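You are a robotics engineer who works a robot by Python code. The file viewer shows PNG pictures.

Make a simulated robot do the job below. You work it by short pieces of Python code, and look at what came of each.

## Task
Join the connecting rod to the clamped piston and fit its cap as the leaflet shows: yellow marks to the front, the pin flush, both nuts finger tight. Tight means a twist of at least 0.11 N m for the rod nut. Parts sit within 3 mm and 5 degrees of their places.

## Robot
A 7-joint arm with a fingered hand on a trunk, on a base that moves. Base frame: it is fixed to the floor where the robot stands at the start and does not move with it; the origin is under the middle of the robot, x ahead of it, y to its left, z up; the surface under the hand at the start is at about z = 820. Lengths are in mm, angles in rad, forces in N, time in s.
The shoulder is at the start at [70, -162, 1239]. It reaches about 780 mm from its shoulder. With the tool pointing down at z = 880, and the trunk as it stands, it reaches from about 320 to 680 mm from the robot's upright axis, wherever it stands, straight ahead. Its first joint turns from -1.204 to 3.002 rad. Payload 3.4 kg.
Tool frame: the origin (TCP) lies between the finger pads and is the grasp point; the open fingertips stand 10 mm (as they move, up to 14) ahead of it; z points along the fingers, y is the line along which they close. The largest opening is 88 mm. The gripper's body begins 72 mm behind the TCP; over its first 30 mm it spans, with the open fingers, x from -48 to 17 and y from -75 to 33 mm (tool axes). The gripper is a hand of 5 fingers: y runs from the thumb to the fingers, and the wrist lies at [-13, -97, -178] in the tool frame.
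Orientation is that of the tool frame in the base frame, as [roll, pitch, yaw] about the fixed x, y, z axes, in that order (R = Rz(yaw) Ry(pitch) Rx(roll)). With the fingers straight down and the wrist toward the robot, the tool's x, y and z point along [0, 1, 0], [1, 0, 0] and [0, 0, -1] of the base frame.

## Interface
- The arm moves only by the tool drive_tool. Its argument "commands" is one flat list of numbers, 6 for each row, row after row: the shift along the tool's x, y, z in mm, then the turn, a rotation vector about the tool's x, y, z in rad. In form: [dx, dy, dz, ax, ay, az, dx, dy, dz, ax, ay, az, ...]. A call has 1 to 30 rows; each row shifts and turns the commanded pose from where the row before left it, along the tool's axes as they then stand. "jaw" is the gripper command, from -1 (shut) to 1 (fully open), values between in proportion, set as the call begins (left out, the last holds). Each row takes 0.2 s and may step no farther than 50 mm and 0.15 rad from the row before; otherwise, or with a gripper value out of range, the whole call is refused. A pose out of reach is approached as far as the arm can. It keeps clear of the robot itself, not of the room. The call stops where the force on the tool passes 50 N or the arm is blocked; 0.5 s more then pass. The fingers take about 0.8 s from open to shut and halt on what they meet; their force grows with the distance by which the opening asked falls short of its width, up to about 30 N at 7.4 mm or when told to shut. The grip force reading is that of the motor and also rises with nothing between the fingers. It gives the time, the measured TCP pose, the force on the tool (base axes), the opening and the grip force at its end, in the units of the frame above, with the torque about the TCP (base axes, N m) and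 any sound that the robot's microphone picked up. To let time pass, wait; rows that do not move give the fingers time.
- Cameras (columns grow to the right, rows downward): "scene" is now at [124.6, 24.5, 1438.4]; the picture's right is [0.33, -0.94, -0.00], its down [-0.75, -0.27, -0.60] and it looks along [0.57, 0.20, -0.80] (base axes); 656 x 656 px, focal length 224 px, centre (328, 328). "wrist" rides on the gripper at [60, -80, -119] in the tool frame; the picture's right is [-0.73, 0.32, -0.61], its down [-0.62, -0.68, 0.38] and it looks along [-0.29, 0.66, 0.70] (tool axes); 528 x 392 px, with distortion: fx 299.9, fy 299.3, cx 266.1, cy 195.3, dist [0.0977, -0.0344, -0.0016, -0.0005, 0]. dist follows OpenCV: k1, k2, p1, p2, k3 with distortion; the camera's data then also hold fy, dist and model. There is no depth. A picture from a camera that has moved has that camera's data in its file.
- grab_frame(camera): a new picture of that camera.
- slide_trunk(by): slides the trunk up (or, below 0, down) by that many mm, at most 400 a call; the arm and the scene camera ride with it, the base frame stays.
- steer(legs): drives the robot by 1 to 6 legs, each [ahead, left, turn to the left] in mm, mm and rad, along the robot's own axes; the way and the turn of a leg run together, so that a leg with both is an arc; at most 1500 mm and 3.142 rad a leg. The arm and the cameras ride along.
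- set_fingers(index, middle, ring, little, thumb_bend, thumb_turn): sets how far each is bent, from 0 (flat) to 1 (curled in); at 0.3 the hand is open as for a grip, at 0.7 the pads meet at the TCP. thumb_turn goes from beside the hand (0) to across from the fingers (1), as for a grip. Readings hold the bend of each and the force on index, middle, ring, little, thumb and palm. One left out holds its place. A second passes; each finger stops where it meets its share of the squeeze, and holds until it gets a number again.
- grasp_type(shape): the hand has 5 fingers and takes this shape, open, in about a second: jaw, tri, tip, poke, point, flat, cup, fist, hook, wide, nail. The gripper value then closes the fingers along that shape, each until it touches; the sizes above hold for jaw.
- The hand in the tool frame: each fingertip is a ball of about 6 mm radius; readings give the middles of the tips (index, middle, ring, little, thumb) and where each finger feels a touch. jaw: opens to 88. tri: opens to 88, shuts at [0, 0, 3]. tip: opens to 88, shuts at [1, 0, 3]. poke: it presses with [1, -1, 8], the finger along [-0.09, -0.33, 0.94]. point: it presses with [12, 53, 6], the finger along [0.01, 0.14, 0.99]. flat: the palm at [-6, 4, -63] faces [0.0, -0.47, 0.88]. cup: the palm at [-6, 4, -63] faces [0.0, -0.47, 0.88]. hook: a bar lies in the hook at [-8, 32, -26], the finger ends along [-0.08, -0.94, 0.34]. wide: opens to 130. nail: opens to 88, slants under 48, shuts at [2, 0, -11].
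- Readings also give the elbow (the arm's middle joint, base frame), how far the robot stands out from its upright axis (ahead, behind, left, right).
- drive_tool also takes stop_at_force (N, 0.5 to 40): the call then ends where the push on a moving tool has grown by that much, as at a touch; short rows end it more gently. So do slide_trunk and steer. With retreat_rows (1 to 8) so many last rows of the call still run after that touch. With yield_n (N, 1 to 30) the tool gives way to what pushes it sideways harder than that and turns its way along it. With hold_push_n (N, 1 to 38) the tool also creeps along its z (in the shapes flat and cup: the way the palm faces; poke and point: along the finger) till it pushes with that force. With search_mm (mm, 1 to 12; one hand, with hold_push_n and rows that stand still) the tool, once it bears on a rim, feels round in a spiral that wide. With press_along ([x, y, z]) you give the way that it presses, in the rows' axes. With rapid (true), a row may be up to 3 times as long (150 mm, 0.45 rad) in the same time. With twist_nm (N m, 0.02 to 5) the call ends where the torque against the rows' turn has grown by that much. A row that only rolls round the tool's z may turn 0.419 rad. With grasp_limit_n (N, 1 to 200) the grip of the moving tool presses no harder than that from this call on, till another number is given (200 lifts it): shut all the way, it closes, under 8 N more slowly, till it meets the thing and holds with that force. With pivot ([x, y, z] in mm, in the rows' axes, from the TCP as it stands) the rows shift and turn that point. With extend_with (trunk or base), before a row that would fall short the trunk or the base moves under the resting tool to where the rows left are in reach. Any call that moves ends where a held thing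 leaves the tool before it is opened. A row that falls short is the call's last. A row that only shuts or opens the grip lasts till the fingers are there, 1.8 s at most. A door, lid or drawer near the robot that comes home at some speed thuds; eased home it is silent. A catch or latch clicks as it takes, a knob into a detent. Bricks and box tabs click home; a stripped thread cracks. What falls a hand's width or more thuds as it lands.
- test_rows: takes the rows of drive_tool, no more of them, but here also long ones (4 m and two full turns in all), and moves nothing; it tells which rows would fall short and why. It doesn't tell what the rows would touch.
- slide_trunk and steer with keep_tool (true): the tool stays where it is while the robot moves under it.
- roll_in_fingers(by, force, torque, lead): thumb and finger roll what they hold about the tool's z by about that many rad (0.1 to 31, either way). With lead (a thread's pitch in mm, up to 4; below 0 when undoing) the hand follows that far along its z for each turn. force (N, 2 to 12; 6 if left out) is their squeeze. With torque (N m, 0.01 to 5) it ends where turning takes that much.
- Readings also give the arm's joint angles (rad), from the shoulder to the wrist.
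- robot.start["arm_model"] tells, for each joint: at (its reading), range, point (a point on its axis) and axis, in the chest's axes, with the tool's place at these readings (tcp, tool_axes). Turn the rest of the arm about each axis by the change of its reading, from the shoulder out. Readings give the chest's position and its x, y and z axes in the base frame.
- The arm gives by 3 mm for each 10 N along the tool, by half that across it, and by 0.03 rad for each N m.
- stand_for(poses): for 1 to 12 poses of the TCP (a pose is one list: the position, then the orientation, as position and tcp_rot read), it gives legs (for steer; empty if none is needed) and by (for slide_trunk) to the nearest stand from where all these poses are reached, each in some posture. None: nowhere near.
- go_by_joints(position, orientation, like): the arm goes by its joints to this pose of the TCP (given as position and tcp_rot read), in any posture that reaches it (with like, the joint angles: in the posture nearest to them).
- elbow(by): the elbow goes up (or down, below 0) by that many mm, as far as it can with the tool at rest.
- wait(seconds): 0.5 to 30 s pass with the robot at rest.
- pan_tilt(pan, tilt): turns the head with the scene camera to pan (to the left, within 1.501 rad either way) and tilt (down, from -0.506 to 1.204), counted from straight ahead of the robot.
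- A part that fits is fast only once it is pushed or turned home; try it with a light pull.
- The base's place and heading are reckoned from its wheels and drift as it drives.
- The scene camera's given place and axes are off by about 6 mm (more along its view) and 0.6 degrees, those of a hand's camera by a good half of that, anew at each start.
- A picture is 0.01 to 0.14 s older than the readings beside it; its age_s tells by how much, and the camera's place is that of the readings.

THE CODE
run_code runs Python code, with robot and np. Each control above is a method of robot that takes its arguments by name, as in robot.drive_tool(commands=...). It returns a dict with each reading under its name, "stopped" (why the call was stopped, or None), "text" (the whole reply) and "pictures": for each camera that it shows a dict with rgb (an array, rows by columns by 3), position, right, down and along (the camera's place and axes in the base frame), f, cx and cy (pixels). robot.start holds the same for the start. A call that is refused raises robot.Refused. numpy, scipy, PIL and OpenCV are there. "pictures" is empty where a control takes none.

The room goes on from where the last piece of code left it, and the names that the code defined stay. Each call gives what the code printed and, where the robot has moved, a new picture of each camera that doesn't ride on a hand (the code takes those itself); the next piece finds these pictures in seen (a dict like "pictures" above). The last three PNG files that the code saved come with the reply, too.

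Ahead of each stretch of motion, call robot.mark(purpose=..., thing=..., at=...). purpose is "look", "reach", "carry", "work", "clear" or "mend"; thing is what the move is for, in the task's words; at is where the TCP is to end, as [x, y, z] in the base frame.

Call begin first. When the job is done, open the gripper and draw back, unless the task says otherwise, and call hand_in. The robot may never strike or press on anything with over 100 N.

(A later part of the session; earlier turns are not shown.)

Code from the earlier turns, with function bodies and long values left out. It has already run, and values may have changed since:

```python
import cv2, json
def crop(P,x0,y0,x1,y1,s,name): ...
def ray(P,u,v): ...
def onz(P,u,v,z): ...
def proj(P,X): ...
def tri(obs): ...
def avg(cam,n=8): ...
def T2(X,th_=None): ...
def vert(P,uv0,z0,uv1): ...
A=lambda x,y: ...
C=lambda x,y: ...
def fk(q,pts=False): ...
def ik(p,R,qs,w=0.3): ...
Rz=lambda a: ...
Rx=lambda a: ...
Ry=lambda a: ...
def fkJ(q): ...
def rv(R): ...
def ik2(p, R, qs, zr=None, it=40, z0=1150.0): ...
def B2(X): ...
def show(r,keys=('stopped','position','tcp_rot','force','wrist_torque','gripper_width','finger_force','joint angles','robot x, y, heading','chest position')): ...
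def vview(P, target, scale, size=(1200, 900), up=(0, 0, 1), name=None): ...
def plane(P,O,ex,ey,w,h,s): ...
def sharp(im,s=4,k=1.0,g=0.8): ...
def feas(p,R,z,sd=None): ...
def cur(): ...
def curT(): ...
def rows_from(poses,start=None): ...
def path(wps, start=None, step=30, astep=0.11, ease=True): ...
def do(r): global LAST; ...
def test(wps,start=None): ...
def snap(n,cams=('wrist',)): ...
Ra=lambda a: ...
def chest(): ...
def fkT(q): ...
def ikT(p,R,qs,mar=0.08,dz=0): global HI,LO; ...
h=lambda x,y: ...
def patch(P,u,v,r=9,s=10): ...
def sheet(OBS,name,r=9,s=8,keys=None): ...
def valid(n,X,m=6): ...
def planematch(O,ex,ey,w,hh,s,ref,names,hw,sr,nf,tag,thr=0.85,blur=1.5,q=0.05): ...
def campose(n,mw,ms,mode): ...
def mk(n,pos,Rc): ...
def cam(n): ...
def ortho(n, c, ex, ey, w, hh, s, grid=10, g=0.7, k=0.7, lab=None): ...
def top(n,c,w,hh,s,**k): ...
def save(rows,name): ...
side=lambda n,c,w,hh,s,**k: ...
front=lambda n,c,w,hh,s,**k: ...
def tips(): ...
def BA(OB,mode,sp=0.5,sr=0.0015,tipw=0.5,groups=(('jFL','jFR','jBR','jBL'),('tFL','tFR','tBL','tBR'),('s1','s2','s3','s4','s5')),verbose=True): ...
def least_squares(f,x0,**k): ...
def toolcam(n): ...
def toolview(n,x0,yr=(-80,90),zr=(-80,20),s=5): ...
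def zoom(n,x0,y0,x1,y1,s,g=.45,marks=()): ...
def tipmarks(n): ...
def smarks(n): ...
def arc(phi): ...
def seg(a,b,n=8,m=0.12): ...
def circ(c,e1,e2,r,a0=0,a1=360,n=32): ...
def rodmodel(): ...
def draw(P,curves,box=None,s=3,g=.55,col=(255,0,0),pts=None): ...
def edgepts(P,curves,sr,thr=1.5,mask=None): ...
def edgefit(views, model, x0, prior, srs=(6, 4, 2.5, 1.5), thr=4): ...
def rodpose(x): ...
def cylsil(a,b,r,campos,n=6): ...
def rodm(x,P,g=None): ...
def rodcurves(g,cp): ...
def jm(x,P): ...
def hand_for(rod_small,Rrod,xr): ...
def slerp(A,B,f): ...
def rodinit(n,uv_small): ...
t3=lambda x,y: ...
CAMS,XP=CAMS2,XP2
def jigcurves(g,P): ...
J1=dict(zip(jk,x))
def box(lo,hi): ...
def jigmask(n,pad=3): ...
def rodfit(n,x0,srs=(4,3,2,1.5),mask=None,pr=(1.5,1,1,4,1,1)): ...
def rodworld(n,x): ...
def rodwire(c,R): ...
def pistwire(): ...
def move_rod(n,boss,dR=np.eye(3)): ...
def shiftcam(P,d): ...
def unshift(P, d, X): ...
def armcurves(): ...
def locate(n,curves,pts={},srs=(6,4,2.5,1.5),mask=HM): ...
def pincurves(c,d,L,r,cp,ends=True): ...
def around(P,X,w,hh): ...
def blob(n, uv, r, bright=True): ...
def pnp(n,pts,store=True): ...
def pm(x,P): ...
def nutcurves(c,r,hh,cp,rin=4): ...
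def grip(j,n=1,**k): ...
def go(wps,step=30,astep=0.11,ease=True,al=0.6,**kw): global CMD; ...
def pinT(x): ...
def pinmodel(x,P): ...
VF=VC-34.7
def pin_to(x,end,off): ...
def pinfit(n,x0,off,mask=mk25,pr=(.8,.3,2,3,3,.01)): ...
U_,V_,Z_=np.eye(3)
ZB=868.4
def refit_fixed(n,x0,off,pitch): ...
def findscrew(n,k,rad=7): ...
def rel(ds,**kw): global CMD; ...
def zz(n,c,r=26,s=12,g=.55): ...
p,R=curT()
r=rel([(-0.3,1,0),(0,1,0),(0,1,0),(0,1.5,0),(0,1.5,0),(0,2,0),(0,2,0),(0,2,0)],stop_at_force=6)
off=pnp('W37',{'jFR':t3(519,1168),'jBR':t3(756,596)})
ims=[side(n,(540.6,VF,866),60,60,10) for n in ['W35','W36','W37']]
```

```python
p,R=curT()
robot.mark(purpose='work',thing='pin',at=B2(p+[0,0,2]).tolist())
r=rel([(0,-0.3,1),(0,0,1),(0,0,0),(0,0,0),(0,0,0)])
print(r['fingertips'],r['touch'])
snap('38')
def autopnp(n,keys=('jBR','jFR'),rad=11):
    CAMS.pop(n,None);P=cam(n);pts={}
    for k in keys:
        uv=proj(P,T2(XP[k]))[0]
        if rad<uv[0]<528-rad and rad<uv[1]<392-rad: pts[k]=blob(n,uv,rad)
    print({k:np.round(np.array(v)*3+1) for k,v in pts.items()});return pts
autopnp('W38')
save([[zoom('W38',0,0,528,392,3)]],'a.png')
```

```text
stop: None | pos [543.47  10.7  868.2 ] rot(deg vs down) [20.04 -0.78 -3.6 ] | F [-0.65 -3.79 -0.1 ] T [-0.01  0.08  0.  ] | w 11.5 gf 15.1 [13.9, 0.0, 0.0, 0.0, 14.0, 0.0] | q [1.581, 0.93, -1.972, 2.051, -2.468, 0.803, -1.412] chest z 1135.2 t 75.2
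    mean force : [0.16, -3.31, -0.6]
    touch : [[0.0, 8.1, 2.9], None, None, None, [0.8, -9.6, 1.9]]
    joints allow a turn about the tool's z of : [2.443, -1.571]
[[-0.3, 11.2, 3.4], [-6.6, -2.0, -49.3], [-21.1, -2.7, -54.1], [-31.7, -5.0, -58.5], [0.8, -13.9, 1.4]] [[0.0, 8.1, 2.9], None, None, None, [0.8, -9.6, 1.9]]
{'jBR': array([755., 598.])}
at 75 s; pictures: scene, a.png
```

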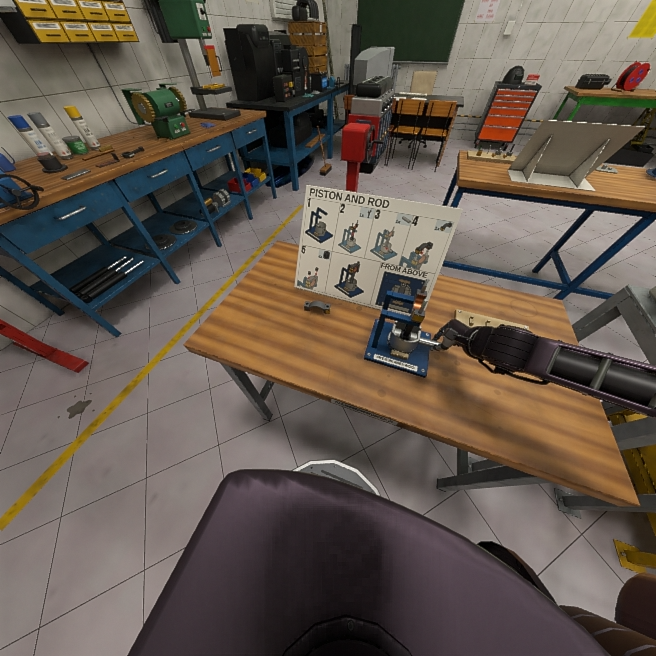

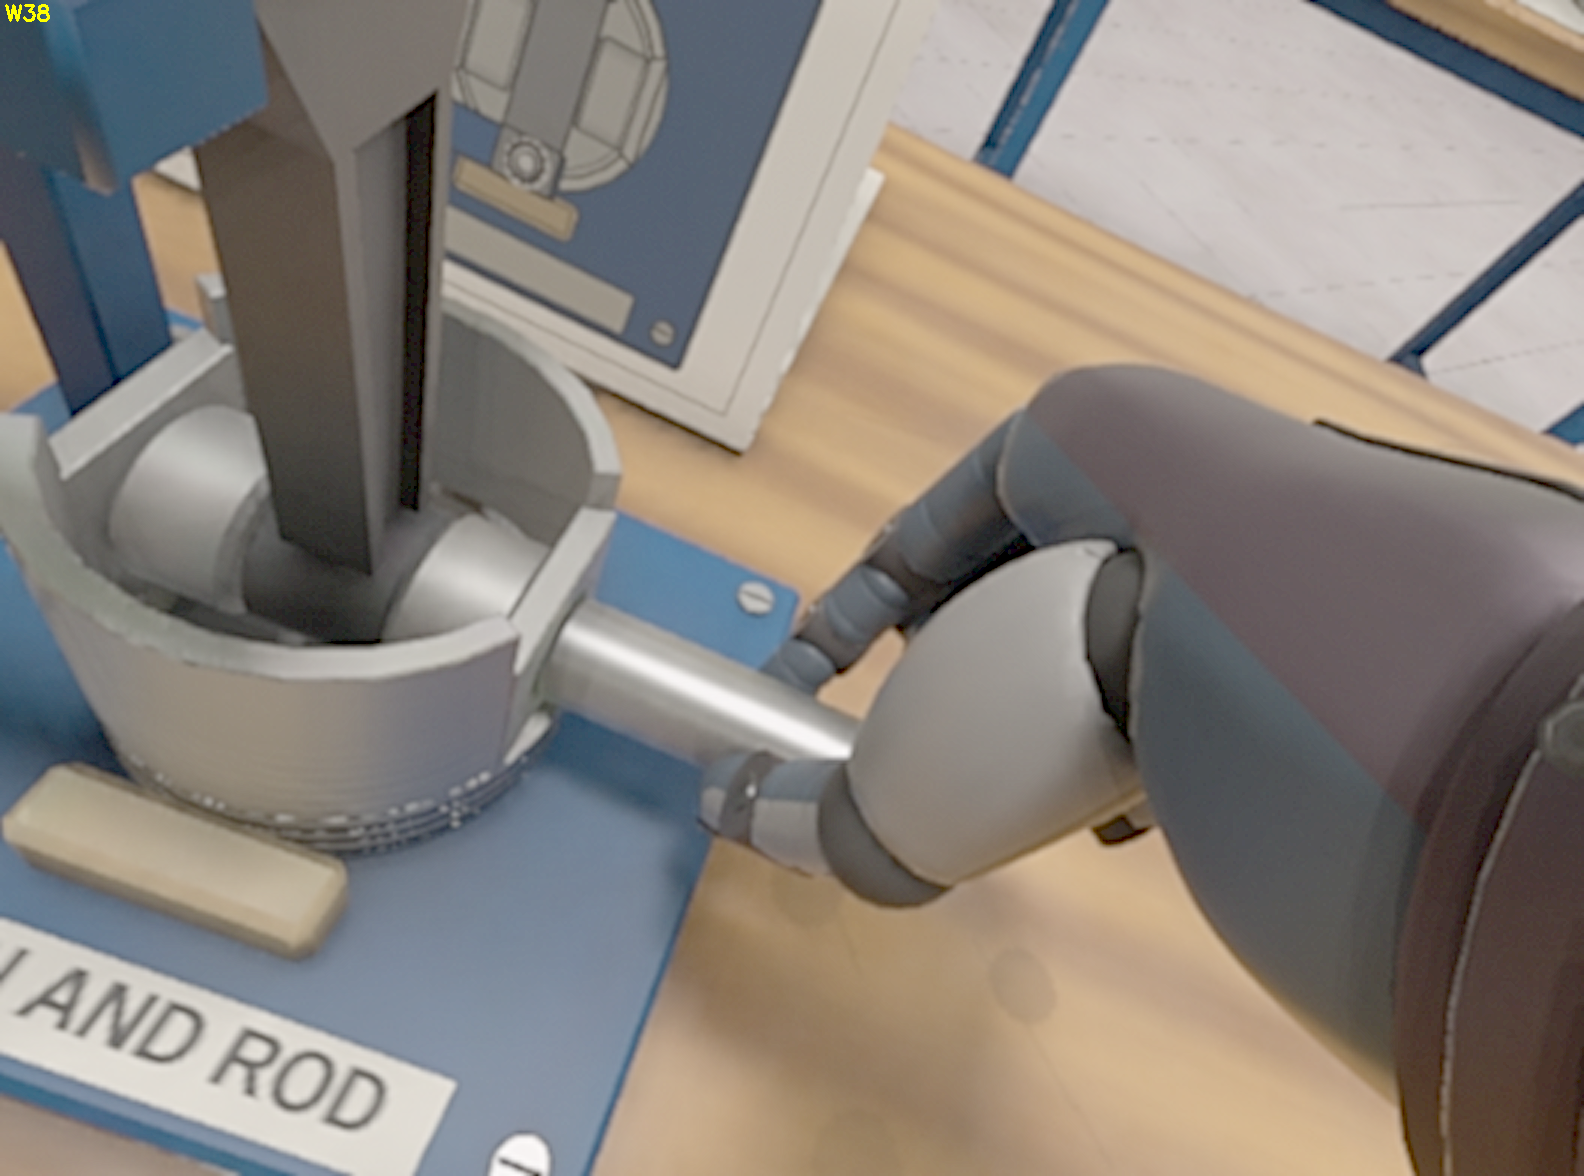

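```python
off=pnp('W38',{'jFR':t3(520,1166),'jBR':t3(755.5,598)})
x38,im=pinfit('W38',[-1.2,-0.3,40.3,21,-3.5,9.45],off)
def edges(n,vs=(45,38,30,22,16)):
    # silhouette offsets of the pin, perpendicular to the line of sight, relative to the bore axis
    P=cam(n);c=P['position'];out=[]
    img=cv2.GaussianBlur(P['rgb'].astype(np.float32),(0,0),.5);ch=img[...,2]/(img.sum(-1)+1)
    for v in vs:
        a=np.array([540.6,v,ZB]);d=a-c;d[1]=0;d/=np.linalg.norm(d);nn=np.array([-d[2],0,d[0]]);row=[]
        for sg in (1,-1):
            t=np.arange(6,13,.05);uv=proj(P,a+sg*t[:,None]*nn).astype(np.float32)
            lum=cv2.remap(img[...,0],uv[None,:,0],uv[None,:,1],cv2.INTER_CUBIC)[0]
            g=-np.gradient(lum);k=np.argmax(np.convolve(g,np.ones(9),'same'));w=g[max(k-14,0):k+15].clip(0);row.append(sg*(t[max(k-14,0):k+15]*w).sum()/w.sum())
        out.append((np.mean(row),(row[0]-row[1])/2))
    print(n,'centre',np.array(out)[:,0],'r',np.array(out)[:,1])
for n in ['W30','W35','W36','W37','W38']: edges(n)
save([[top('W38',(540,25,835),110,90,8),top('W37',(540,25,835),110,90,8)]],'c.png')
```

```text
W38 cam corr [-1.85 -0.29  0.72] [-0.01  0.04 -0.01] res [-0.03  0.13  0.06 -0.13]
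   true TCP - read TCP [-1.94 -0.33  0.67]
W38 [-1.29 -0.24 41.74 22.6  -1.98  9.45] [0.21 0.29 0.13 1.28 0.88 0.01] 0.07 left end [541.57  52.05 867.23] dir deg [ 1.83 57.21 -2.56]
W30 centre [0.8  0.71 0.53 0.34 1.67] r [9.47 9.52 9.39 9.45 8.08]
W35 centre [0.29 0.28 0.34 0.19 0.24] r [9.4  9.44 9.52 9.42 9.6 ]
W36 centre [0.13 0.01 0.09 0.1  1.48] r [9.28 9.43 9.43 9.42 7.86]
W37 centre [ 0.06 -0.12 -0.07 -0.23 -0.26] r [9.33 9.35 9.35 9.27 9.34]
W38 centre [0.22 0.21 0.08 0.08 0.55] r [9.43 9.33 9.45 9.47 8.9 ]
at 75 s; pictures: c.png
```

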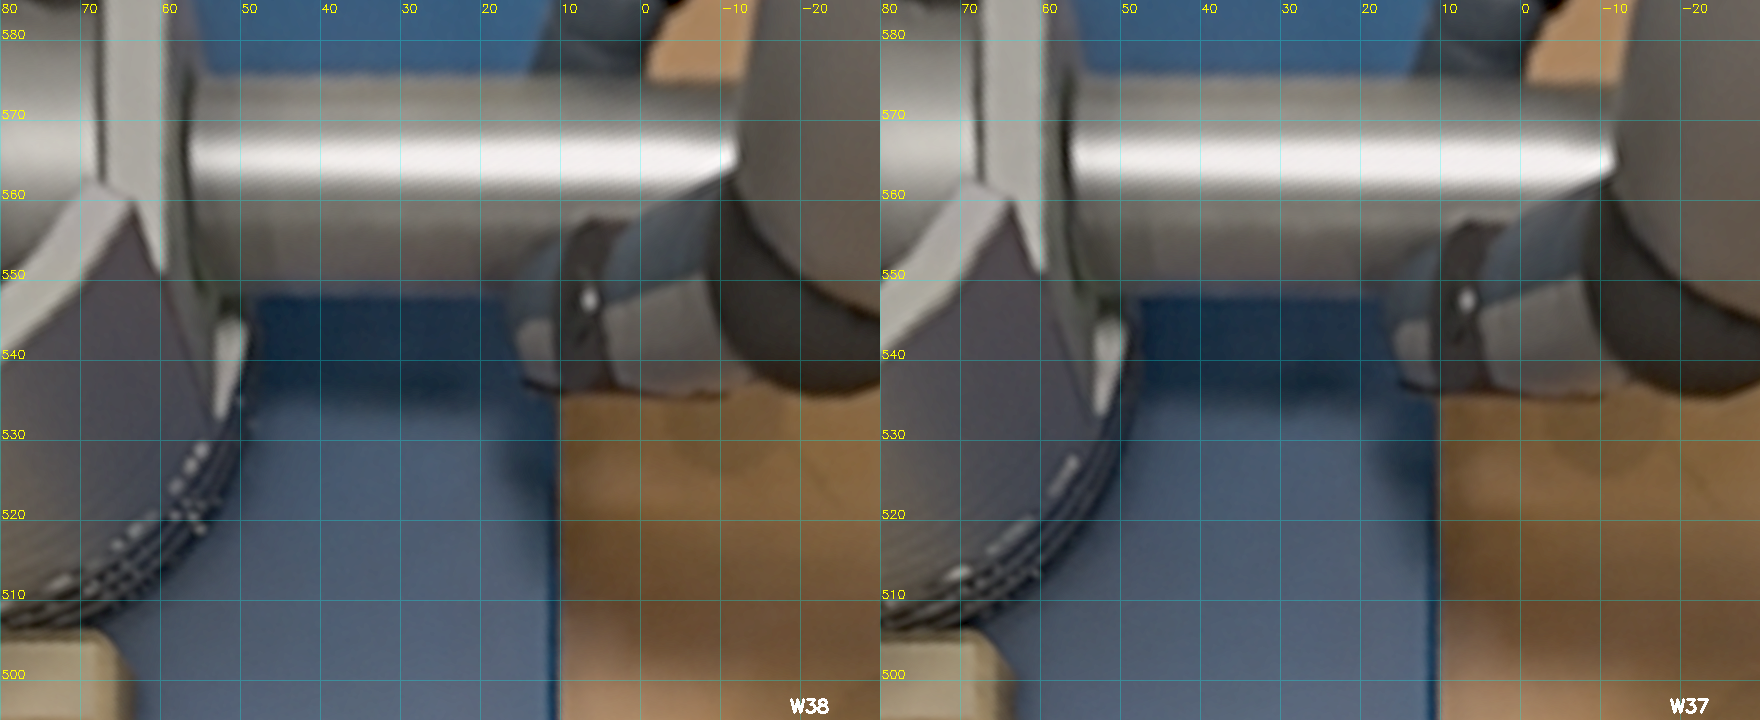

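```python
p,R=curT()
robot.mark(purpose='work',thing='pin',at=B2(p+[0,11,0]).tolist())
r=rel([(0,1.5,-0.5),(0,1.5,0),(0,1.5,0),(0,1.5,0),(0,1.5,0),(0,1.5,0),(0,1.5,0),(0,0,0),(0,0,0)],stop_at_force=16)
print(r['fingertips'],r['touch'])
snap('39')
save([[zoom('W39',0,0,528,392,3)]],'a.png')
save([[zz('W38',(540.6,VF-3,ZB),36,12),zz('W39',(540.6,VF-3,ZB),36,12)]],'b.png')
```

```text
stop: None | pos [542.15  17.06 869.1 ] rot(deg vs down) [19.87 -0.8  -3.77] | F [-0.9  -8.25 -0.2 ] T [-0.05 -0.02 -0.02] | w 11.4 gf 15.1 [14.7, 0.0, 0.1, 0.1, 14.7, 0.0] | q [1.573, 0.908, -1.96, 2.053, -2.478, 0.829, -1.389] chest z 1135.2 t 77.2
    mean force : [2.08, -8.56, 0.22]
    touch : [[0.2, 8.8, 3.4], None, None, None, [-1.3, -9.9, 1.8]]
    joints allow a turn about the tool's z of : [2.443, -1.571]
[[-0.3, 11.2, 3.4], [-6.6, -2.0, -49.3], [-21.1, -2.7, -54.1], [-31.7, -5.0, -58.5], [-1.6, -14.2, 1.3]] [[0.2, 8.8, 3.4], None, None, None, [-1.3, -9.9, 1.8]]
at 77 s; pictures: scene, a.png, b.png
```

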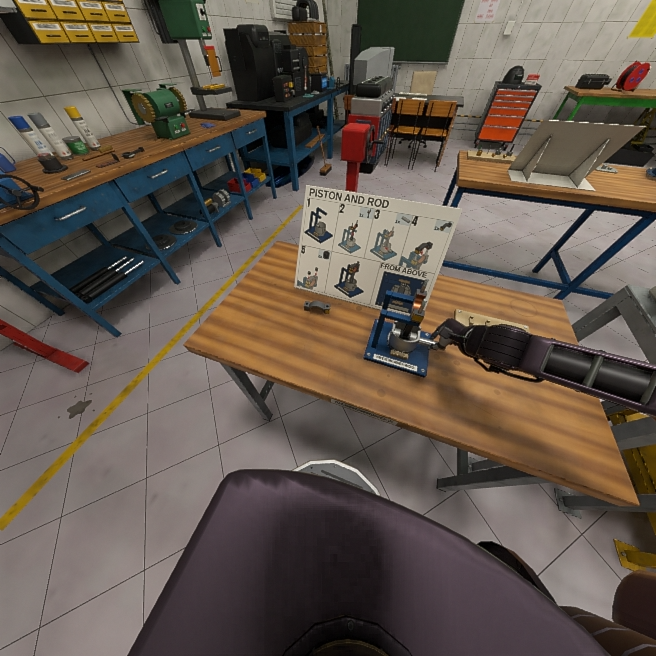

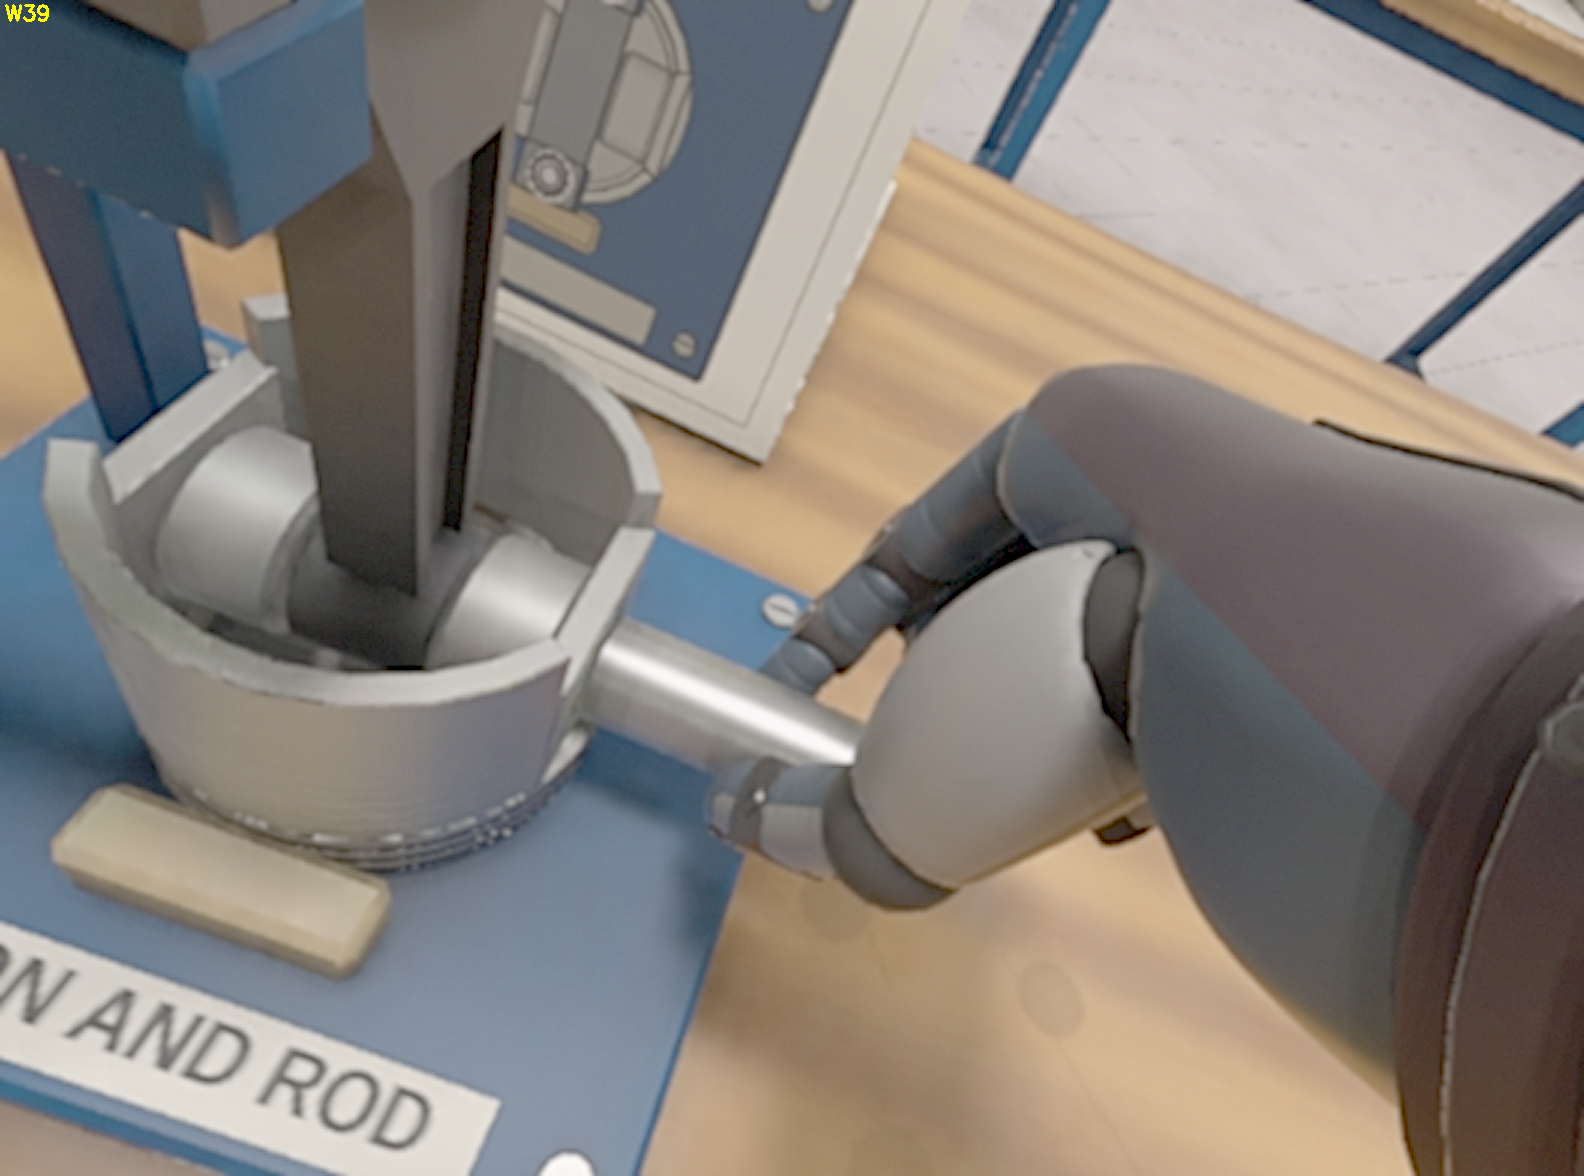

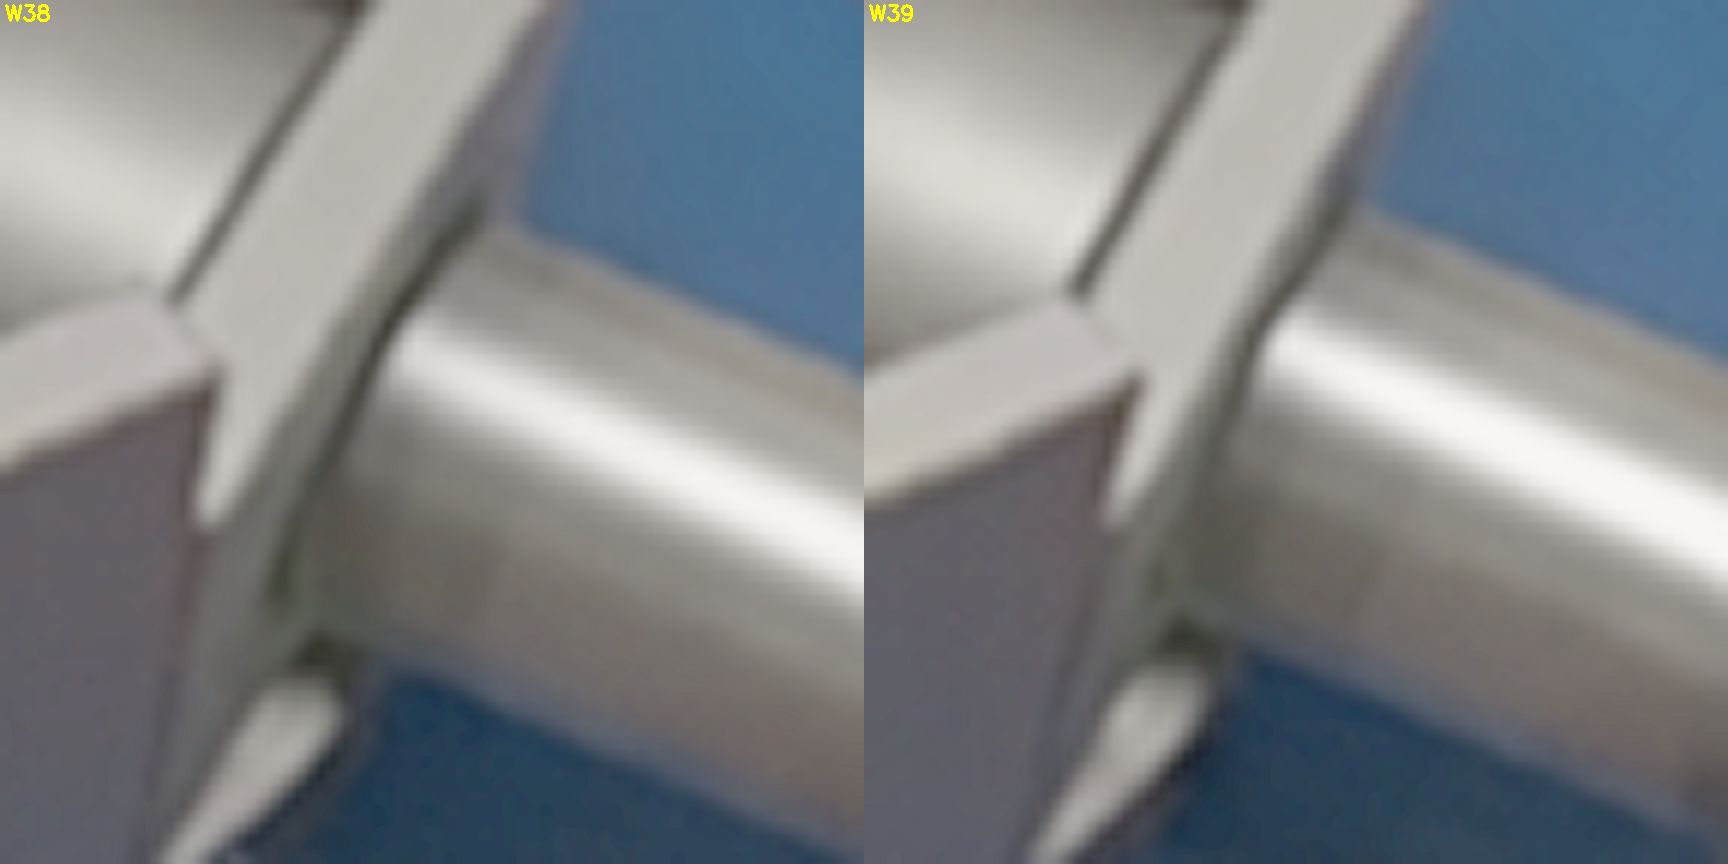

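```python
snap('39',('scene',))
def zs(n,c,r=22,s=18,g=.7):
    P=cam(n);uv=proj(P,np.array(c,float))[0].round().astype(int)
    cs=[circ([540.6,v,ZB],U_,Z_,9.4) for v in (-16.6,-10.6)]
    return draw(P,cs,(uv[0]-r,uv[1]-r,uv[0]+r,uv[1]+r),s,g)
save([[zs('S33',(540,5,868)),zs('S39',(540,5,868))]],'a.png')
```

```text
at 77 s; pictures: a.png
```

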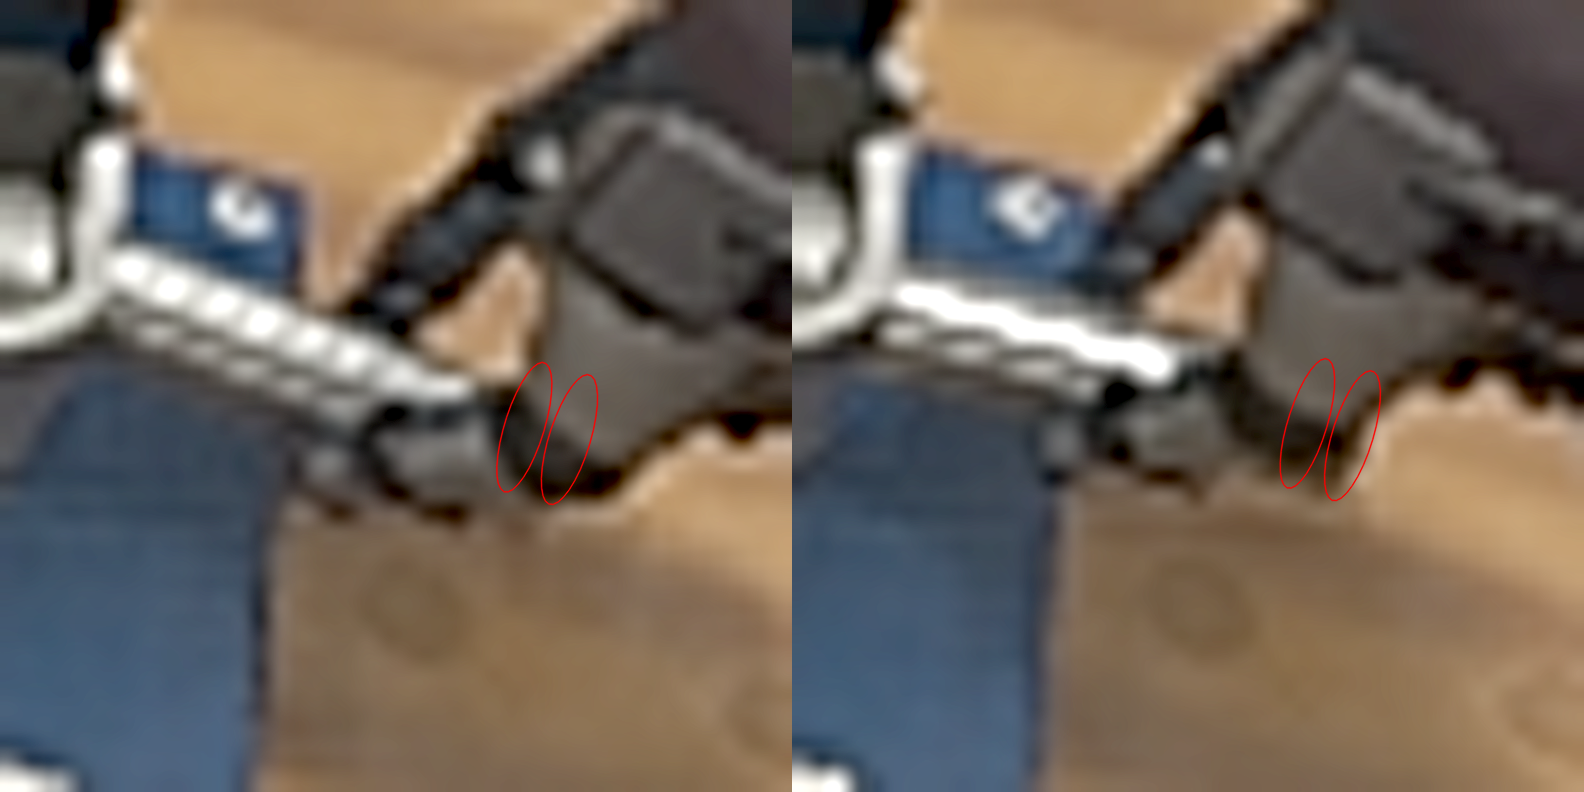

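```python
p,R=curT()
robot.mark(purpose='work',thing='pin',at=B2(p+[0,13,0]).tolist())
r=rel([(0,2,0),(0,3,0),(0,3,0),(0,3,0),(0,2,0),(0,0,0),(0,0,0)],stop_at_force=12)
print(r['fingertips'],r['touch'])
snap('40',('wrist','scene'))
save([[zoom('W40',0,0,528,392,3)]],'a.png')
save([[zs('S39',(540,5,868)),zs('S40',(540,5,868))]],'b.png')
```

```text
stop: None | pos [542.54  30.66 868.3 ] rot(deg vs down) [19.87 -0.8  -3.77] | F [ 0.94 -7.5   1.1 ] T [-0.03 -0.01 -0.05] | w 11.7 gf 15.2 [14.8, 0.0, 0.0, 0.0, 13.3, 0.1] | q [1.56, 0.873, -1.946, 2.058, -2.489, 0.86, -1.361] chest z 1135.2 t 78.8
    mean force : [2.83, -7.37, 1.38]
    touch : [[0.0, 8.2, 4.0], None, None, None, [1.2, -10.6, 1.4]]
    joints allow a turn about the tool's z of : [2.443, -1.745]
[[-0.3, 11.2, 3.4], [-6.6, -2.0, -49.3], [-21.1, -2.7, -54.1], [-31.7, -5.0, -58.5], [1.2, -14.2, 2.0]] [[0.0, 8.2, 4.0], None, None, None, [1.2, -10.6, 1.4]]
at 79 s; pictures: scene, a.png, b.png
```

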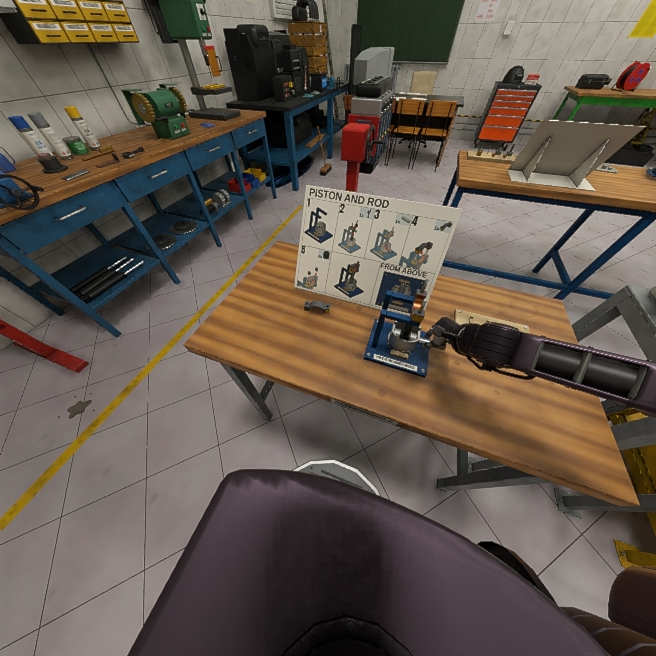

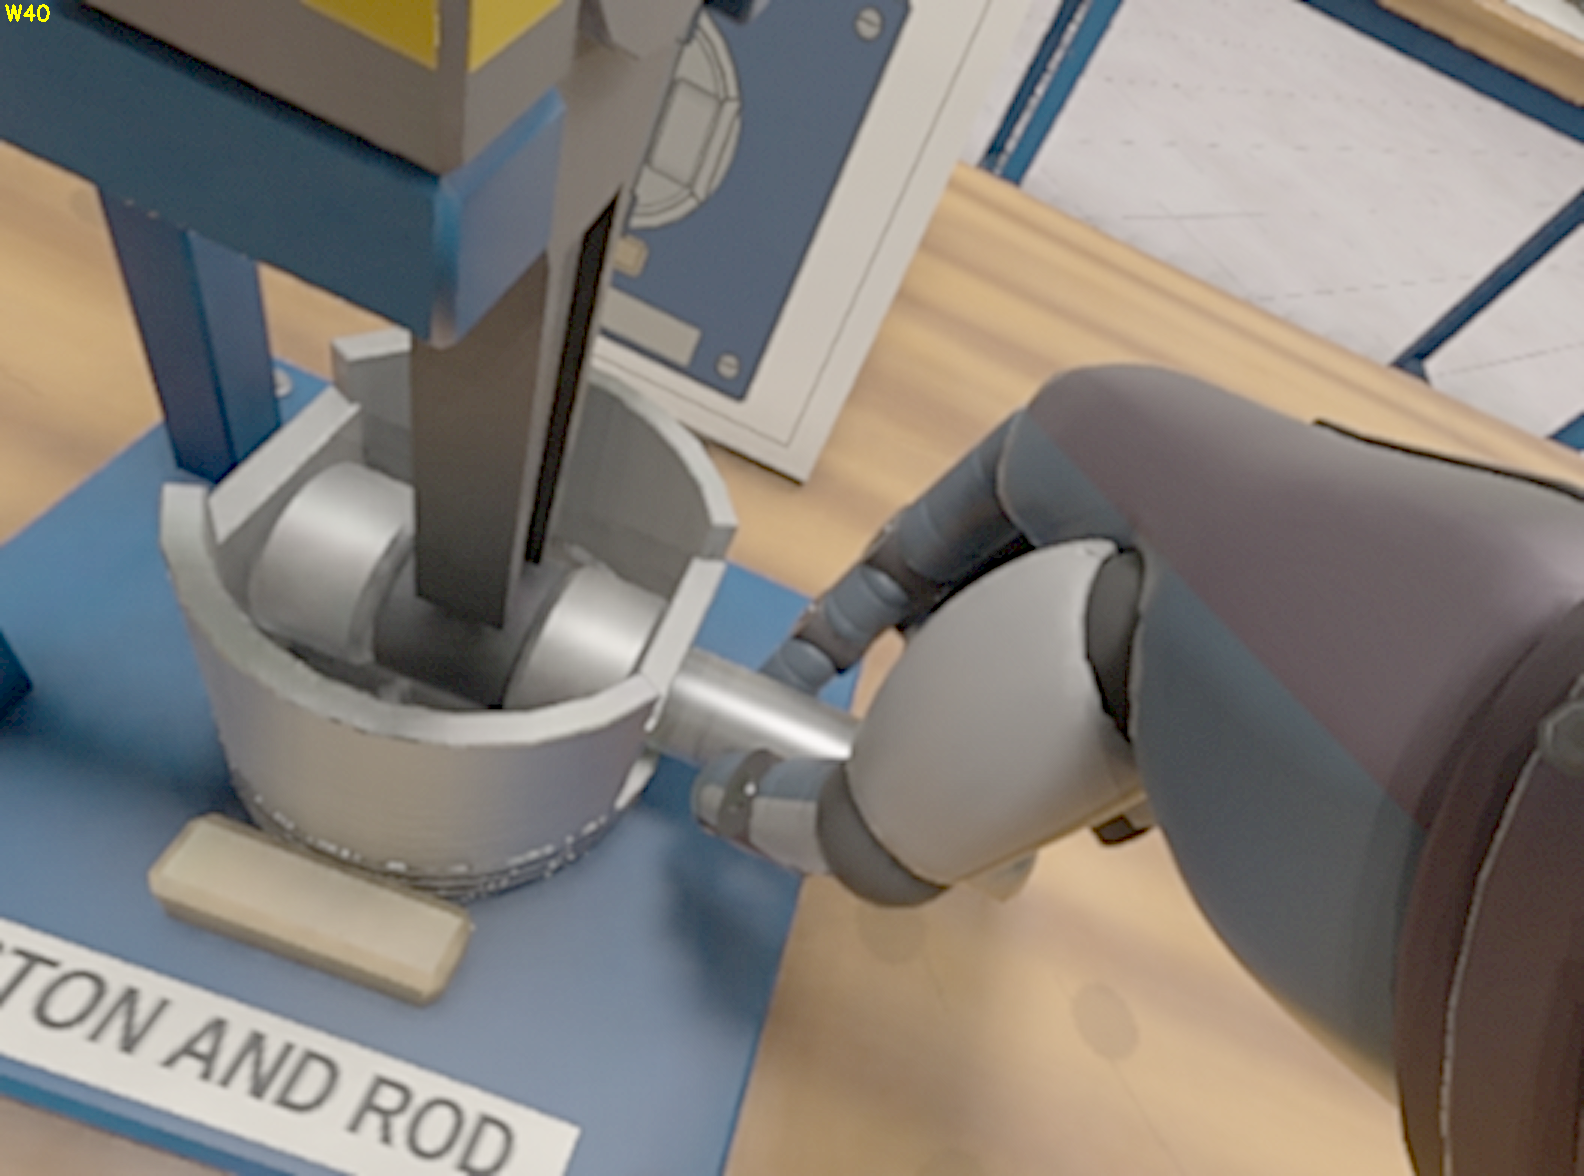

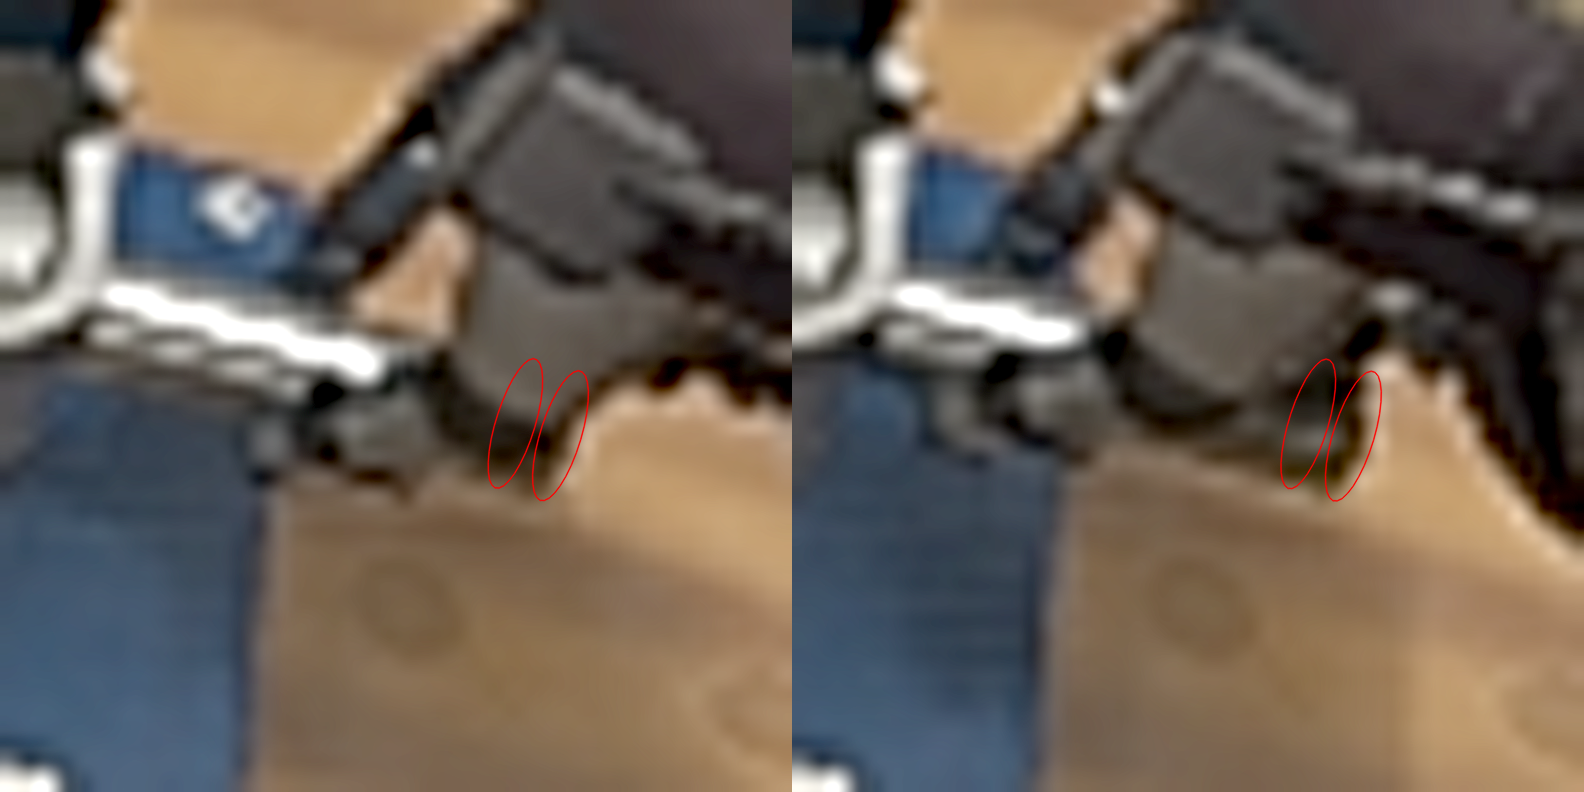

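```python
P=cam('W40')
pts={}
im=zoom('W40',0,0,528,392,3,marks=[proj(P,T2(XP[k]))[0] for k in ('jBL','lBR')])
print({k:proj(P,T2(XP[k]))[0]*3 for k in XP})
print(J1)
cs2=[circ([540.6,v,ZB],U_,Z_,9.4) for v in (-16.6,-14.6)]+[seg(np.array([540.6-8,-20,ZB-5]),np.array([540.6-8,50,ZB-5]),5,0)]
save([[draw(P,cs2,(300,260,360,310),16,.7),zoom('W40',300,260,360,310,16,.7)]],'a.png')
save([[draw(P,jigcurves(J1,P),None,3)]],'b.png')
```

```text
{'jFL': array([-323.83,  872.27]), 'jFR': array([ 643.5 , 1221.93]), 'jBR': array([830.07, 632.49]), 'jBL': array([262.5 , 377.61]), 'tFL': array([1144.79,  611.62]), 'tBL': array([1148.16,  465.23]), 'tFR': array([1693.04,  859.94]), 'tBR': array([1616.05,  679.1 ]), 's1': array([888.78, 923.39]), 's2': array([1103.15, 1022.61]), 's3': array([1546.34, 1508.24]), 's4': array([1473.44,  870.89]), 's5': array([114.45, 202.09]), 'lTL': array([ 463.35, -203.65]), 'lTR': array([869.35,  18.03]), 'lBR': array([726.46, 365.13]), 'lBL': array([366.38, 189.24]), 'L369_528': array([-209.87, -179.28]), 'L733_75': array([ 923.38, -968.68]), 'L418_404': array([ -72.9 , -438.87]), 'L733_112': array([ 886.16, -919.83]), 'L447_441': array([ -23.77, -315.35]), 'L545_522': array([166.04, -15.15]), 'L821_222': array([ 969.67, -503.44]), 'L649_383': array([ 448.19, -242.62]), 'L411_485': array([-113.47, -242.32]), 'L483_355': array([  90.83, -505.73]), 'L872_387': array([898.36,   6.96]), 'L490_407': array([  84.68, -356.2 ]), 'L539_279': array([ 260.93, -667.36]), 'L577_176': array([ 443.01, -895.58]), 'L476_274': array([ 127.89, -728.14]), 'L681_356': array([ 535.94, -276.04]), 'L750_353': array([ 685.1 , -204.62]), 'L653_354': array([ 475.3 , -316.12]), 'L809_358': array([ 801.98, -126.91]), 'L683_273': array([ 602.41, -518.15]), 'L737_313': array([ 690.43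, -332.26]), 'L747_282': array([ 740.18, -412.27]), 'L837_360': array([855.98, -92.93]), 'L624_338': array([ 420.37, -396.15]), 'L642_113': array([ 664.59, -966.71]), 'L716_354': array([ 612.82, -241.36]), 'L604_211': array([ 470.5 , -790.92]), 'L808_248': array([ 910.92, -440.23]), 'L718_283': array([ 674.75, -441.57]), 'L481_450': array([  50.02, -253.7 ]), 'L769_238': array([ 833.75, -514.96]), 'L858_343': array([ 914.38, -114.45]), 'L637_181': array([ 578.24, -841.52]), 'L575_243': array([ 374.84, -726.96]), 'L782_357': array([ 747.81, -159.31]), 'L384_504': array([-174.46, -222.46]), 'L617_159': array([ 553.91, -908.56]), 'L662_88': array([ 741.11, -974.95]), 'L503_491': array([  83.48, -133.17]), 'L702_104': array([ 818.39, -955.71]), 'L631_215': array([ 530.14, -756.18]), 'L427_310': array([   0.67, -668.04]), 'L450_482': array([ -31.08, -213.02]), 'L445_380': array([  -5.38, -477.89]), 'L737_409': array([616.03, -77.2 ]), 'L796_413': array([729.82,  -7.36]), 'L736_542': array([531.54, 207.39])}
{'uc': np.float64(540.745600787603), 'vc': np.float64(85.05595242760693), 'za': np.float64(970.9204011048203), 'gi': np.float64(24.62996945375993), 'go': np.float64(39.537661404011125), 've': np.float64(12.507500787790137), 'ha': np.float64(10.074726683637607), 'zw': np.float64(885.7768794052707), 'wo': np.float64(34.6962385179915), 'wi': np.float64(29.009944006943996), 'zb': np.float64(869.3045285598519), 'bi': np.float64(12.208031916625083), 'rb': np.float64(12.955582023352298), 'rbore': np.float64(9.506789860202987), 'rch': np.float64(9.326764938305134), 'yaw': np.float64(0.07997094553717793)}
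at 79 s; pictures: a.png, b.png
```

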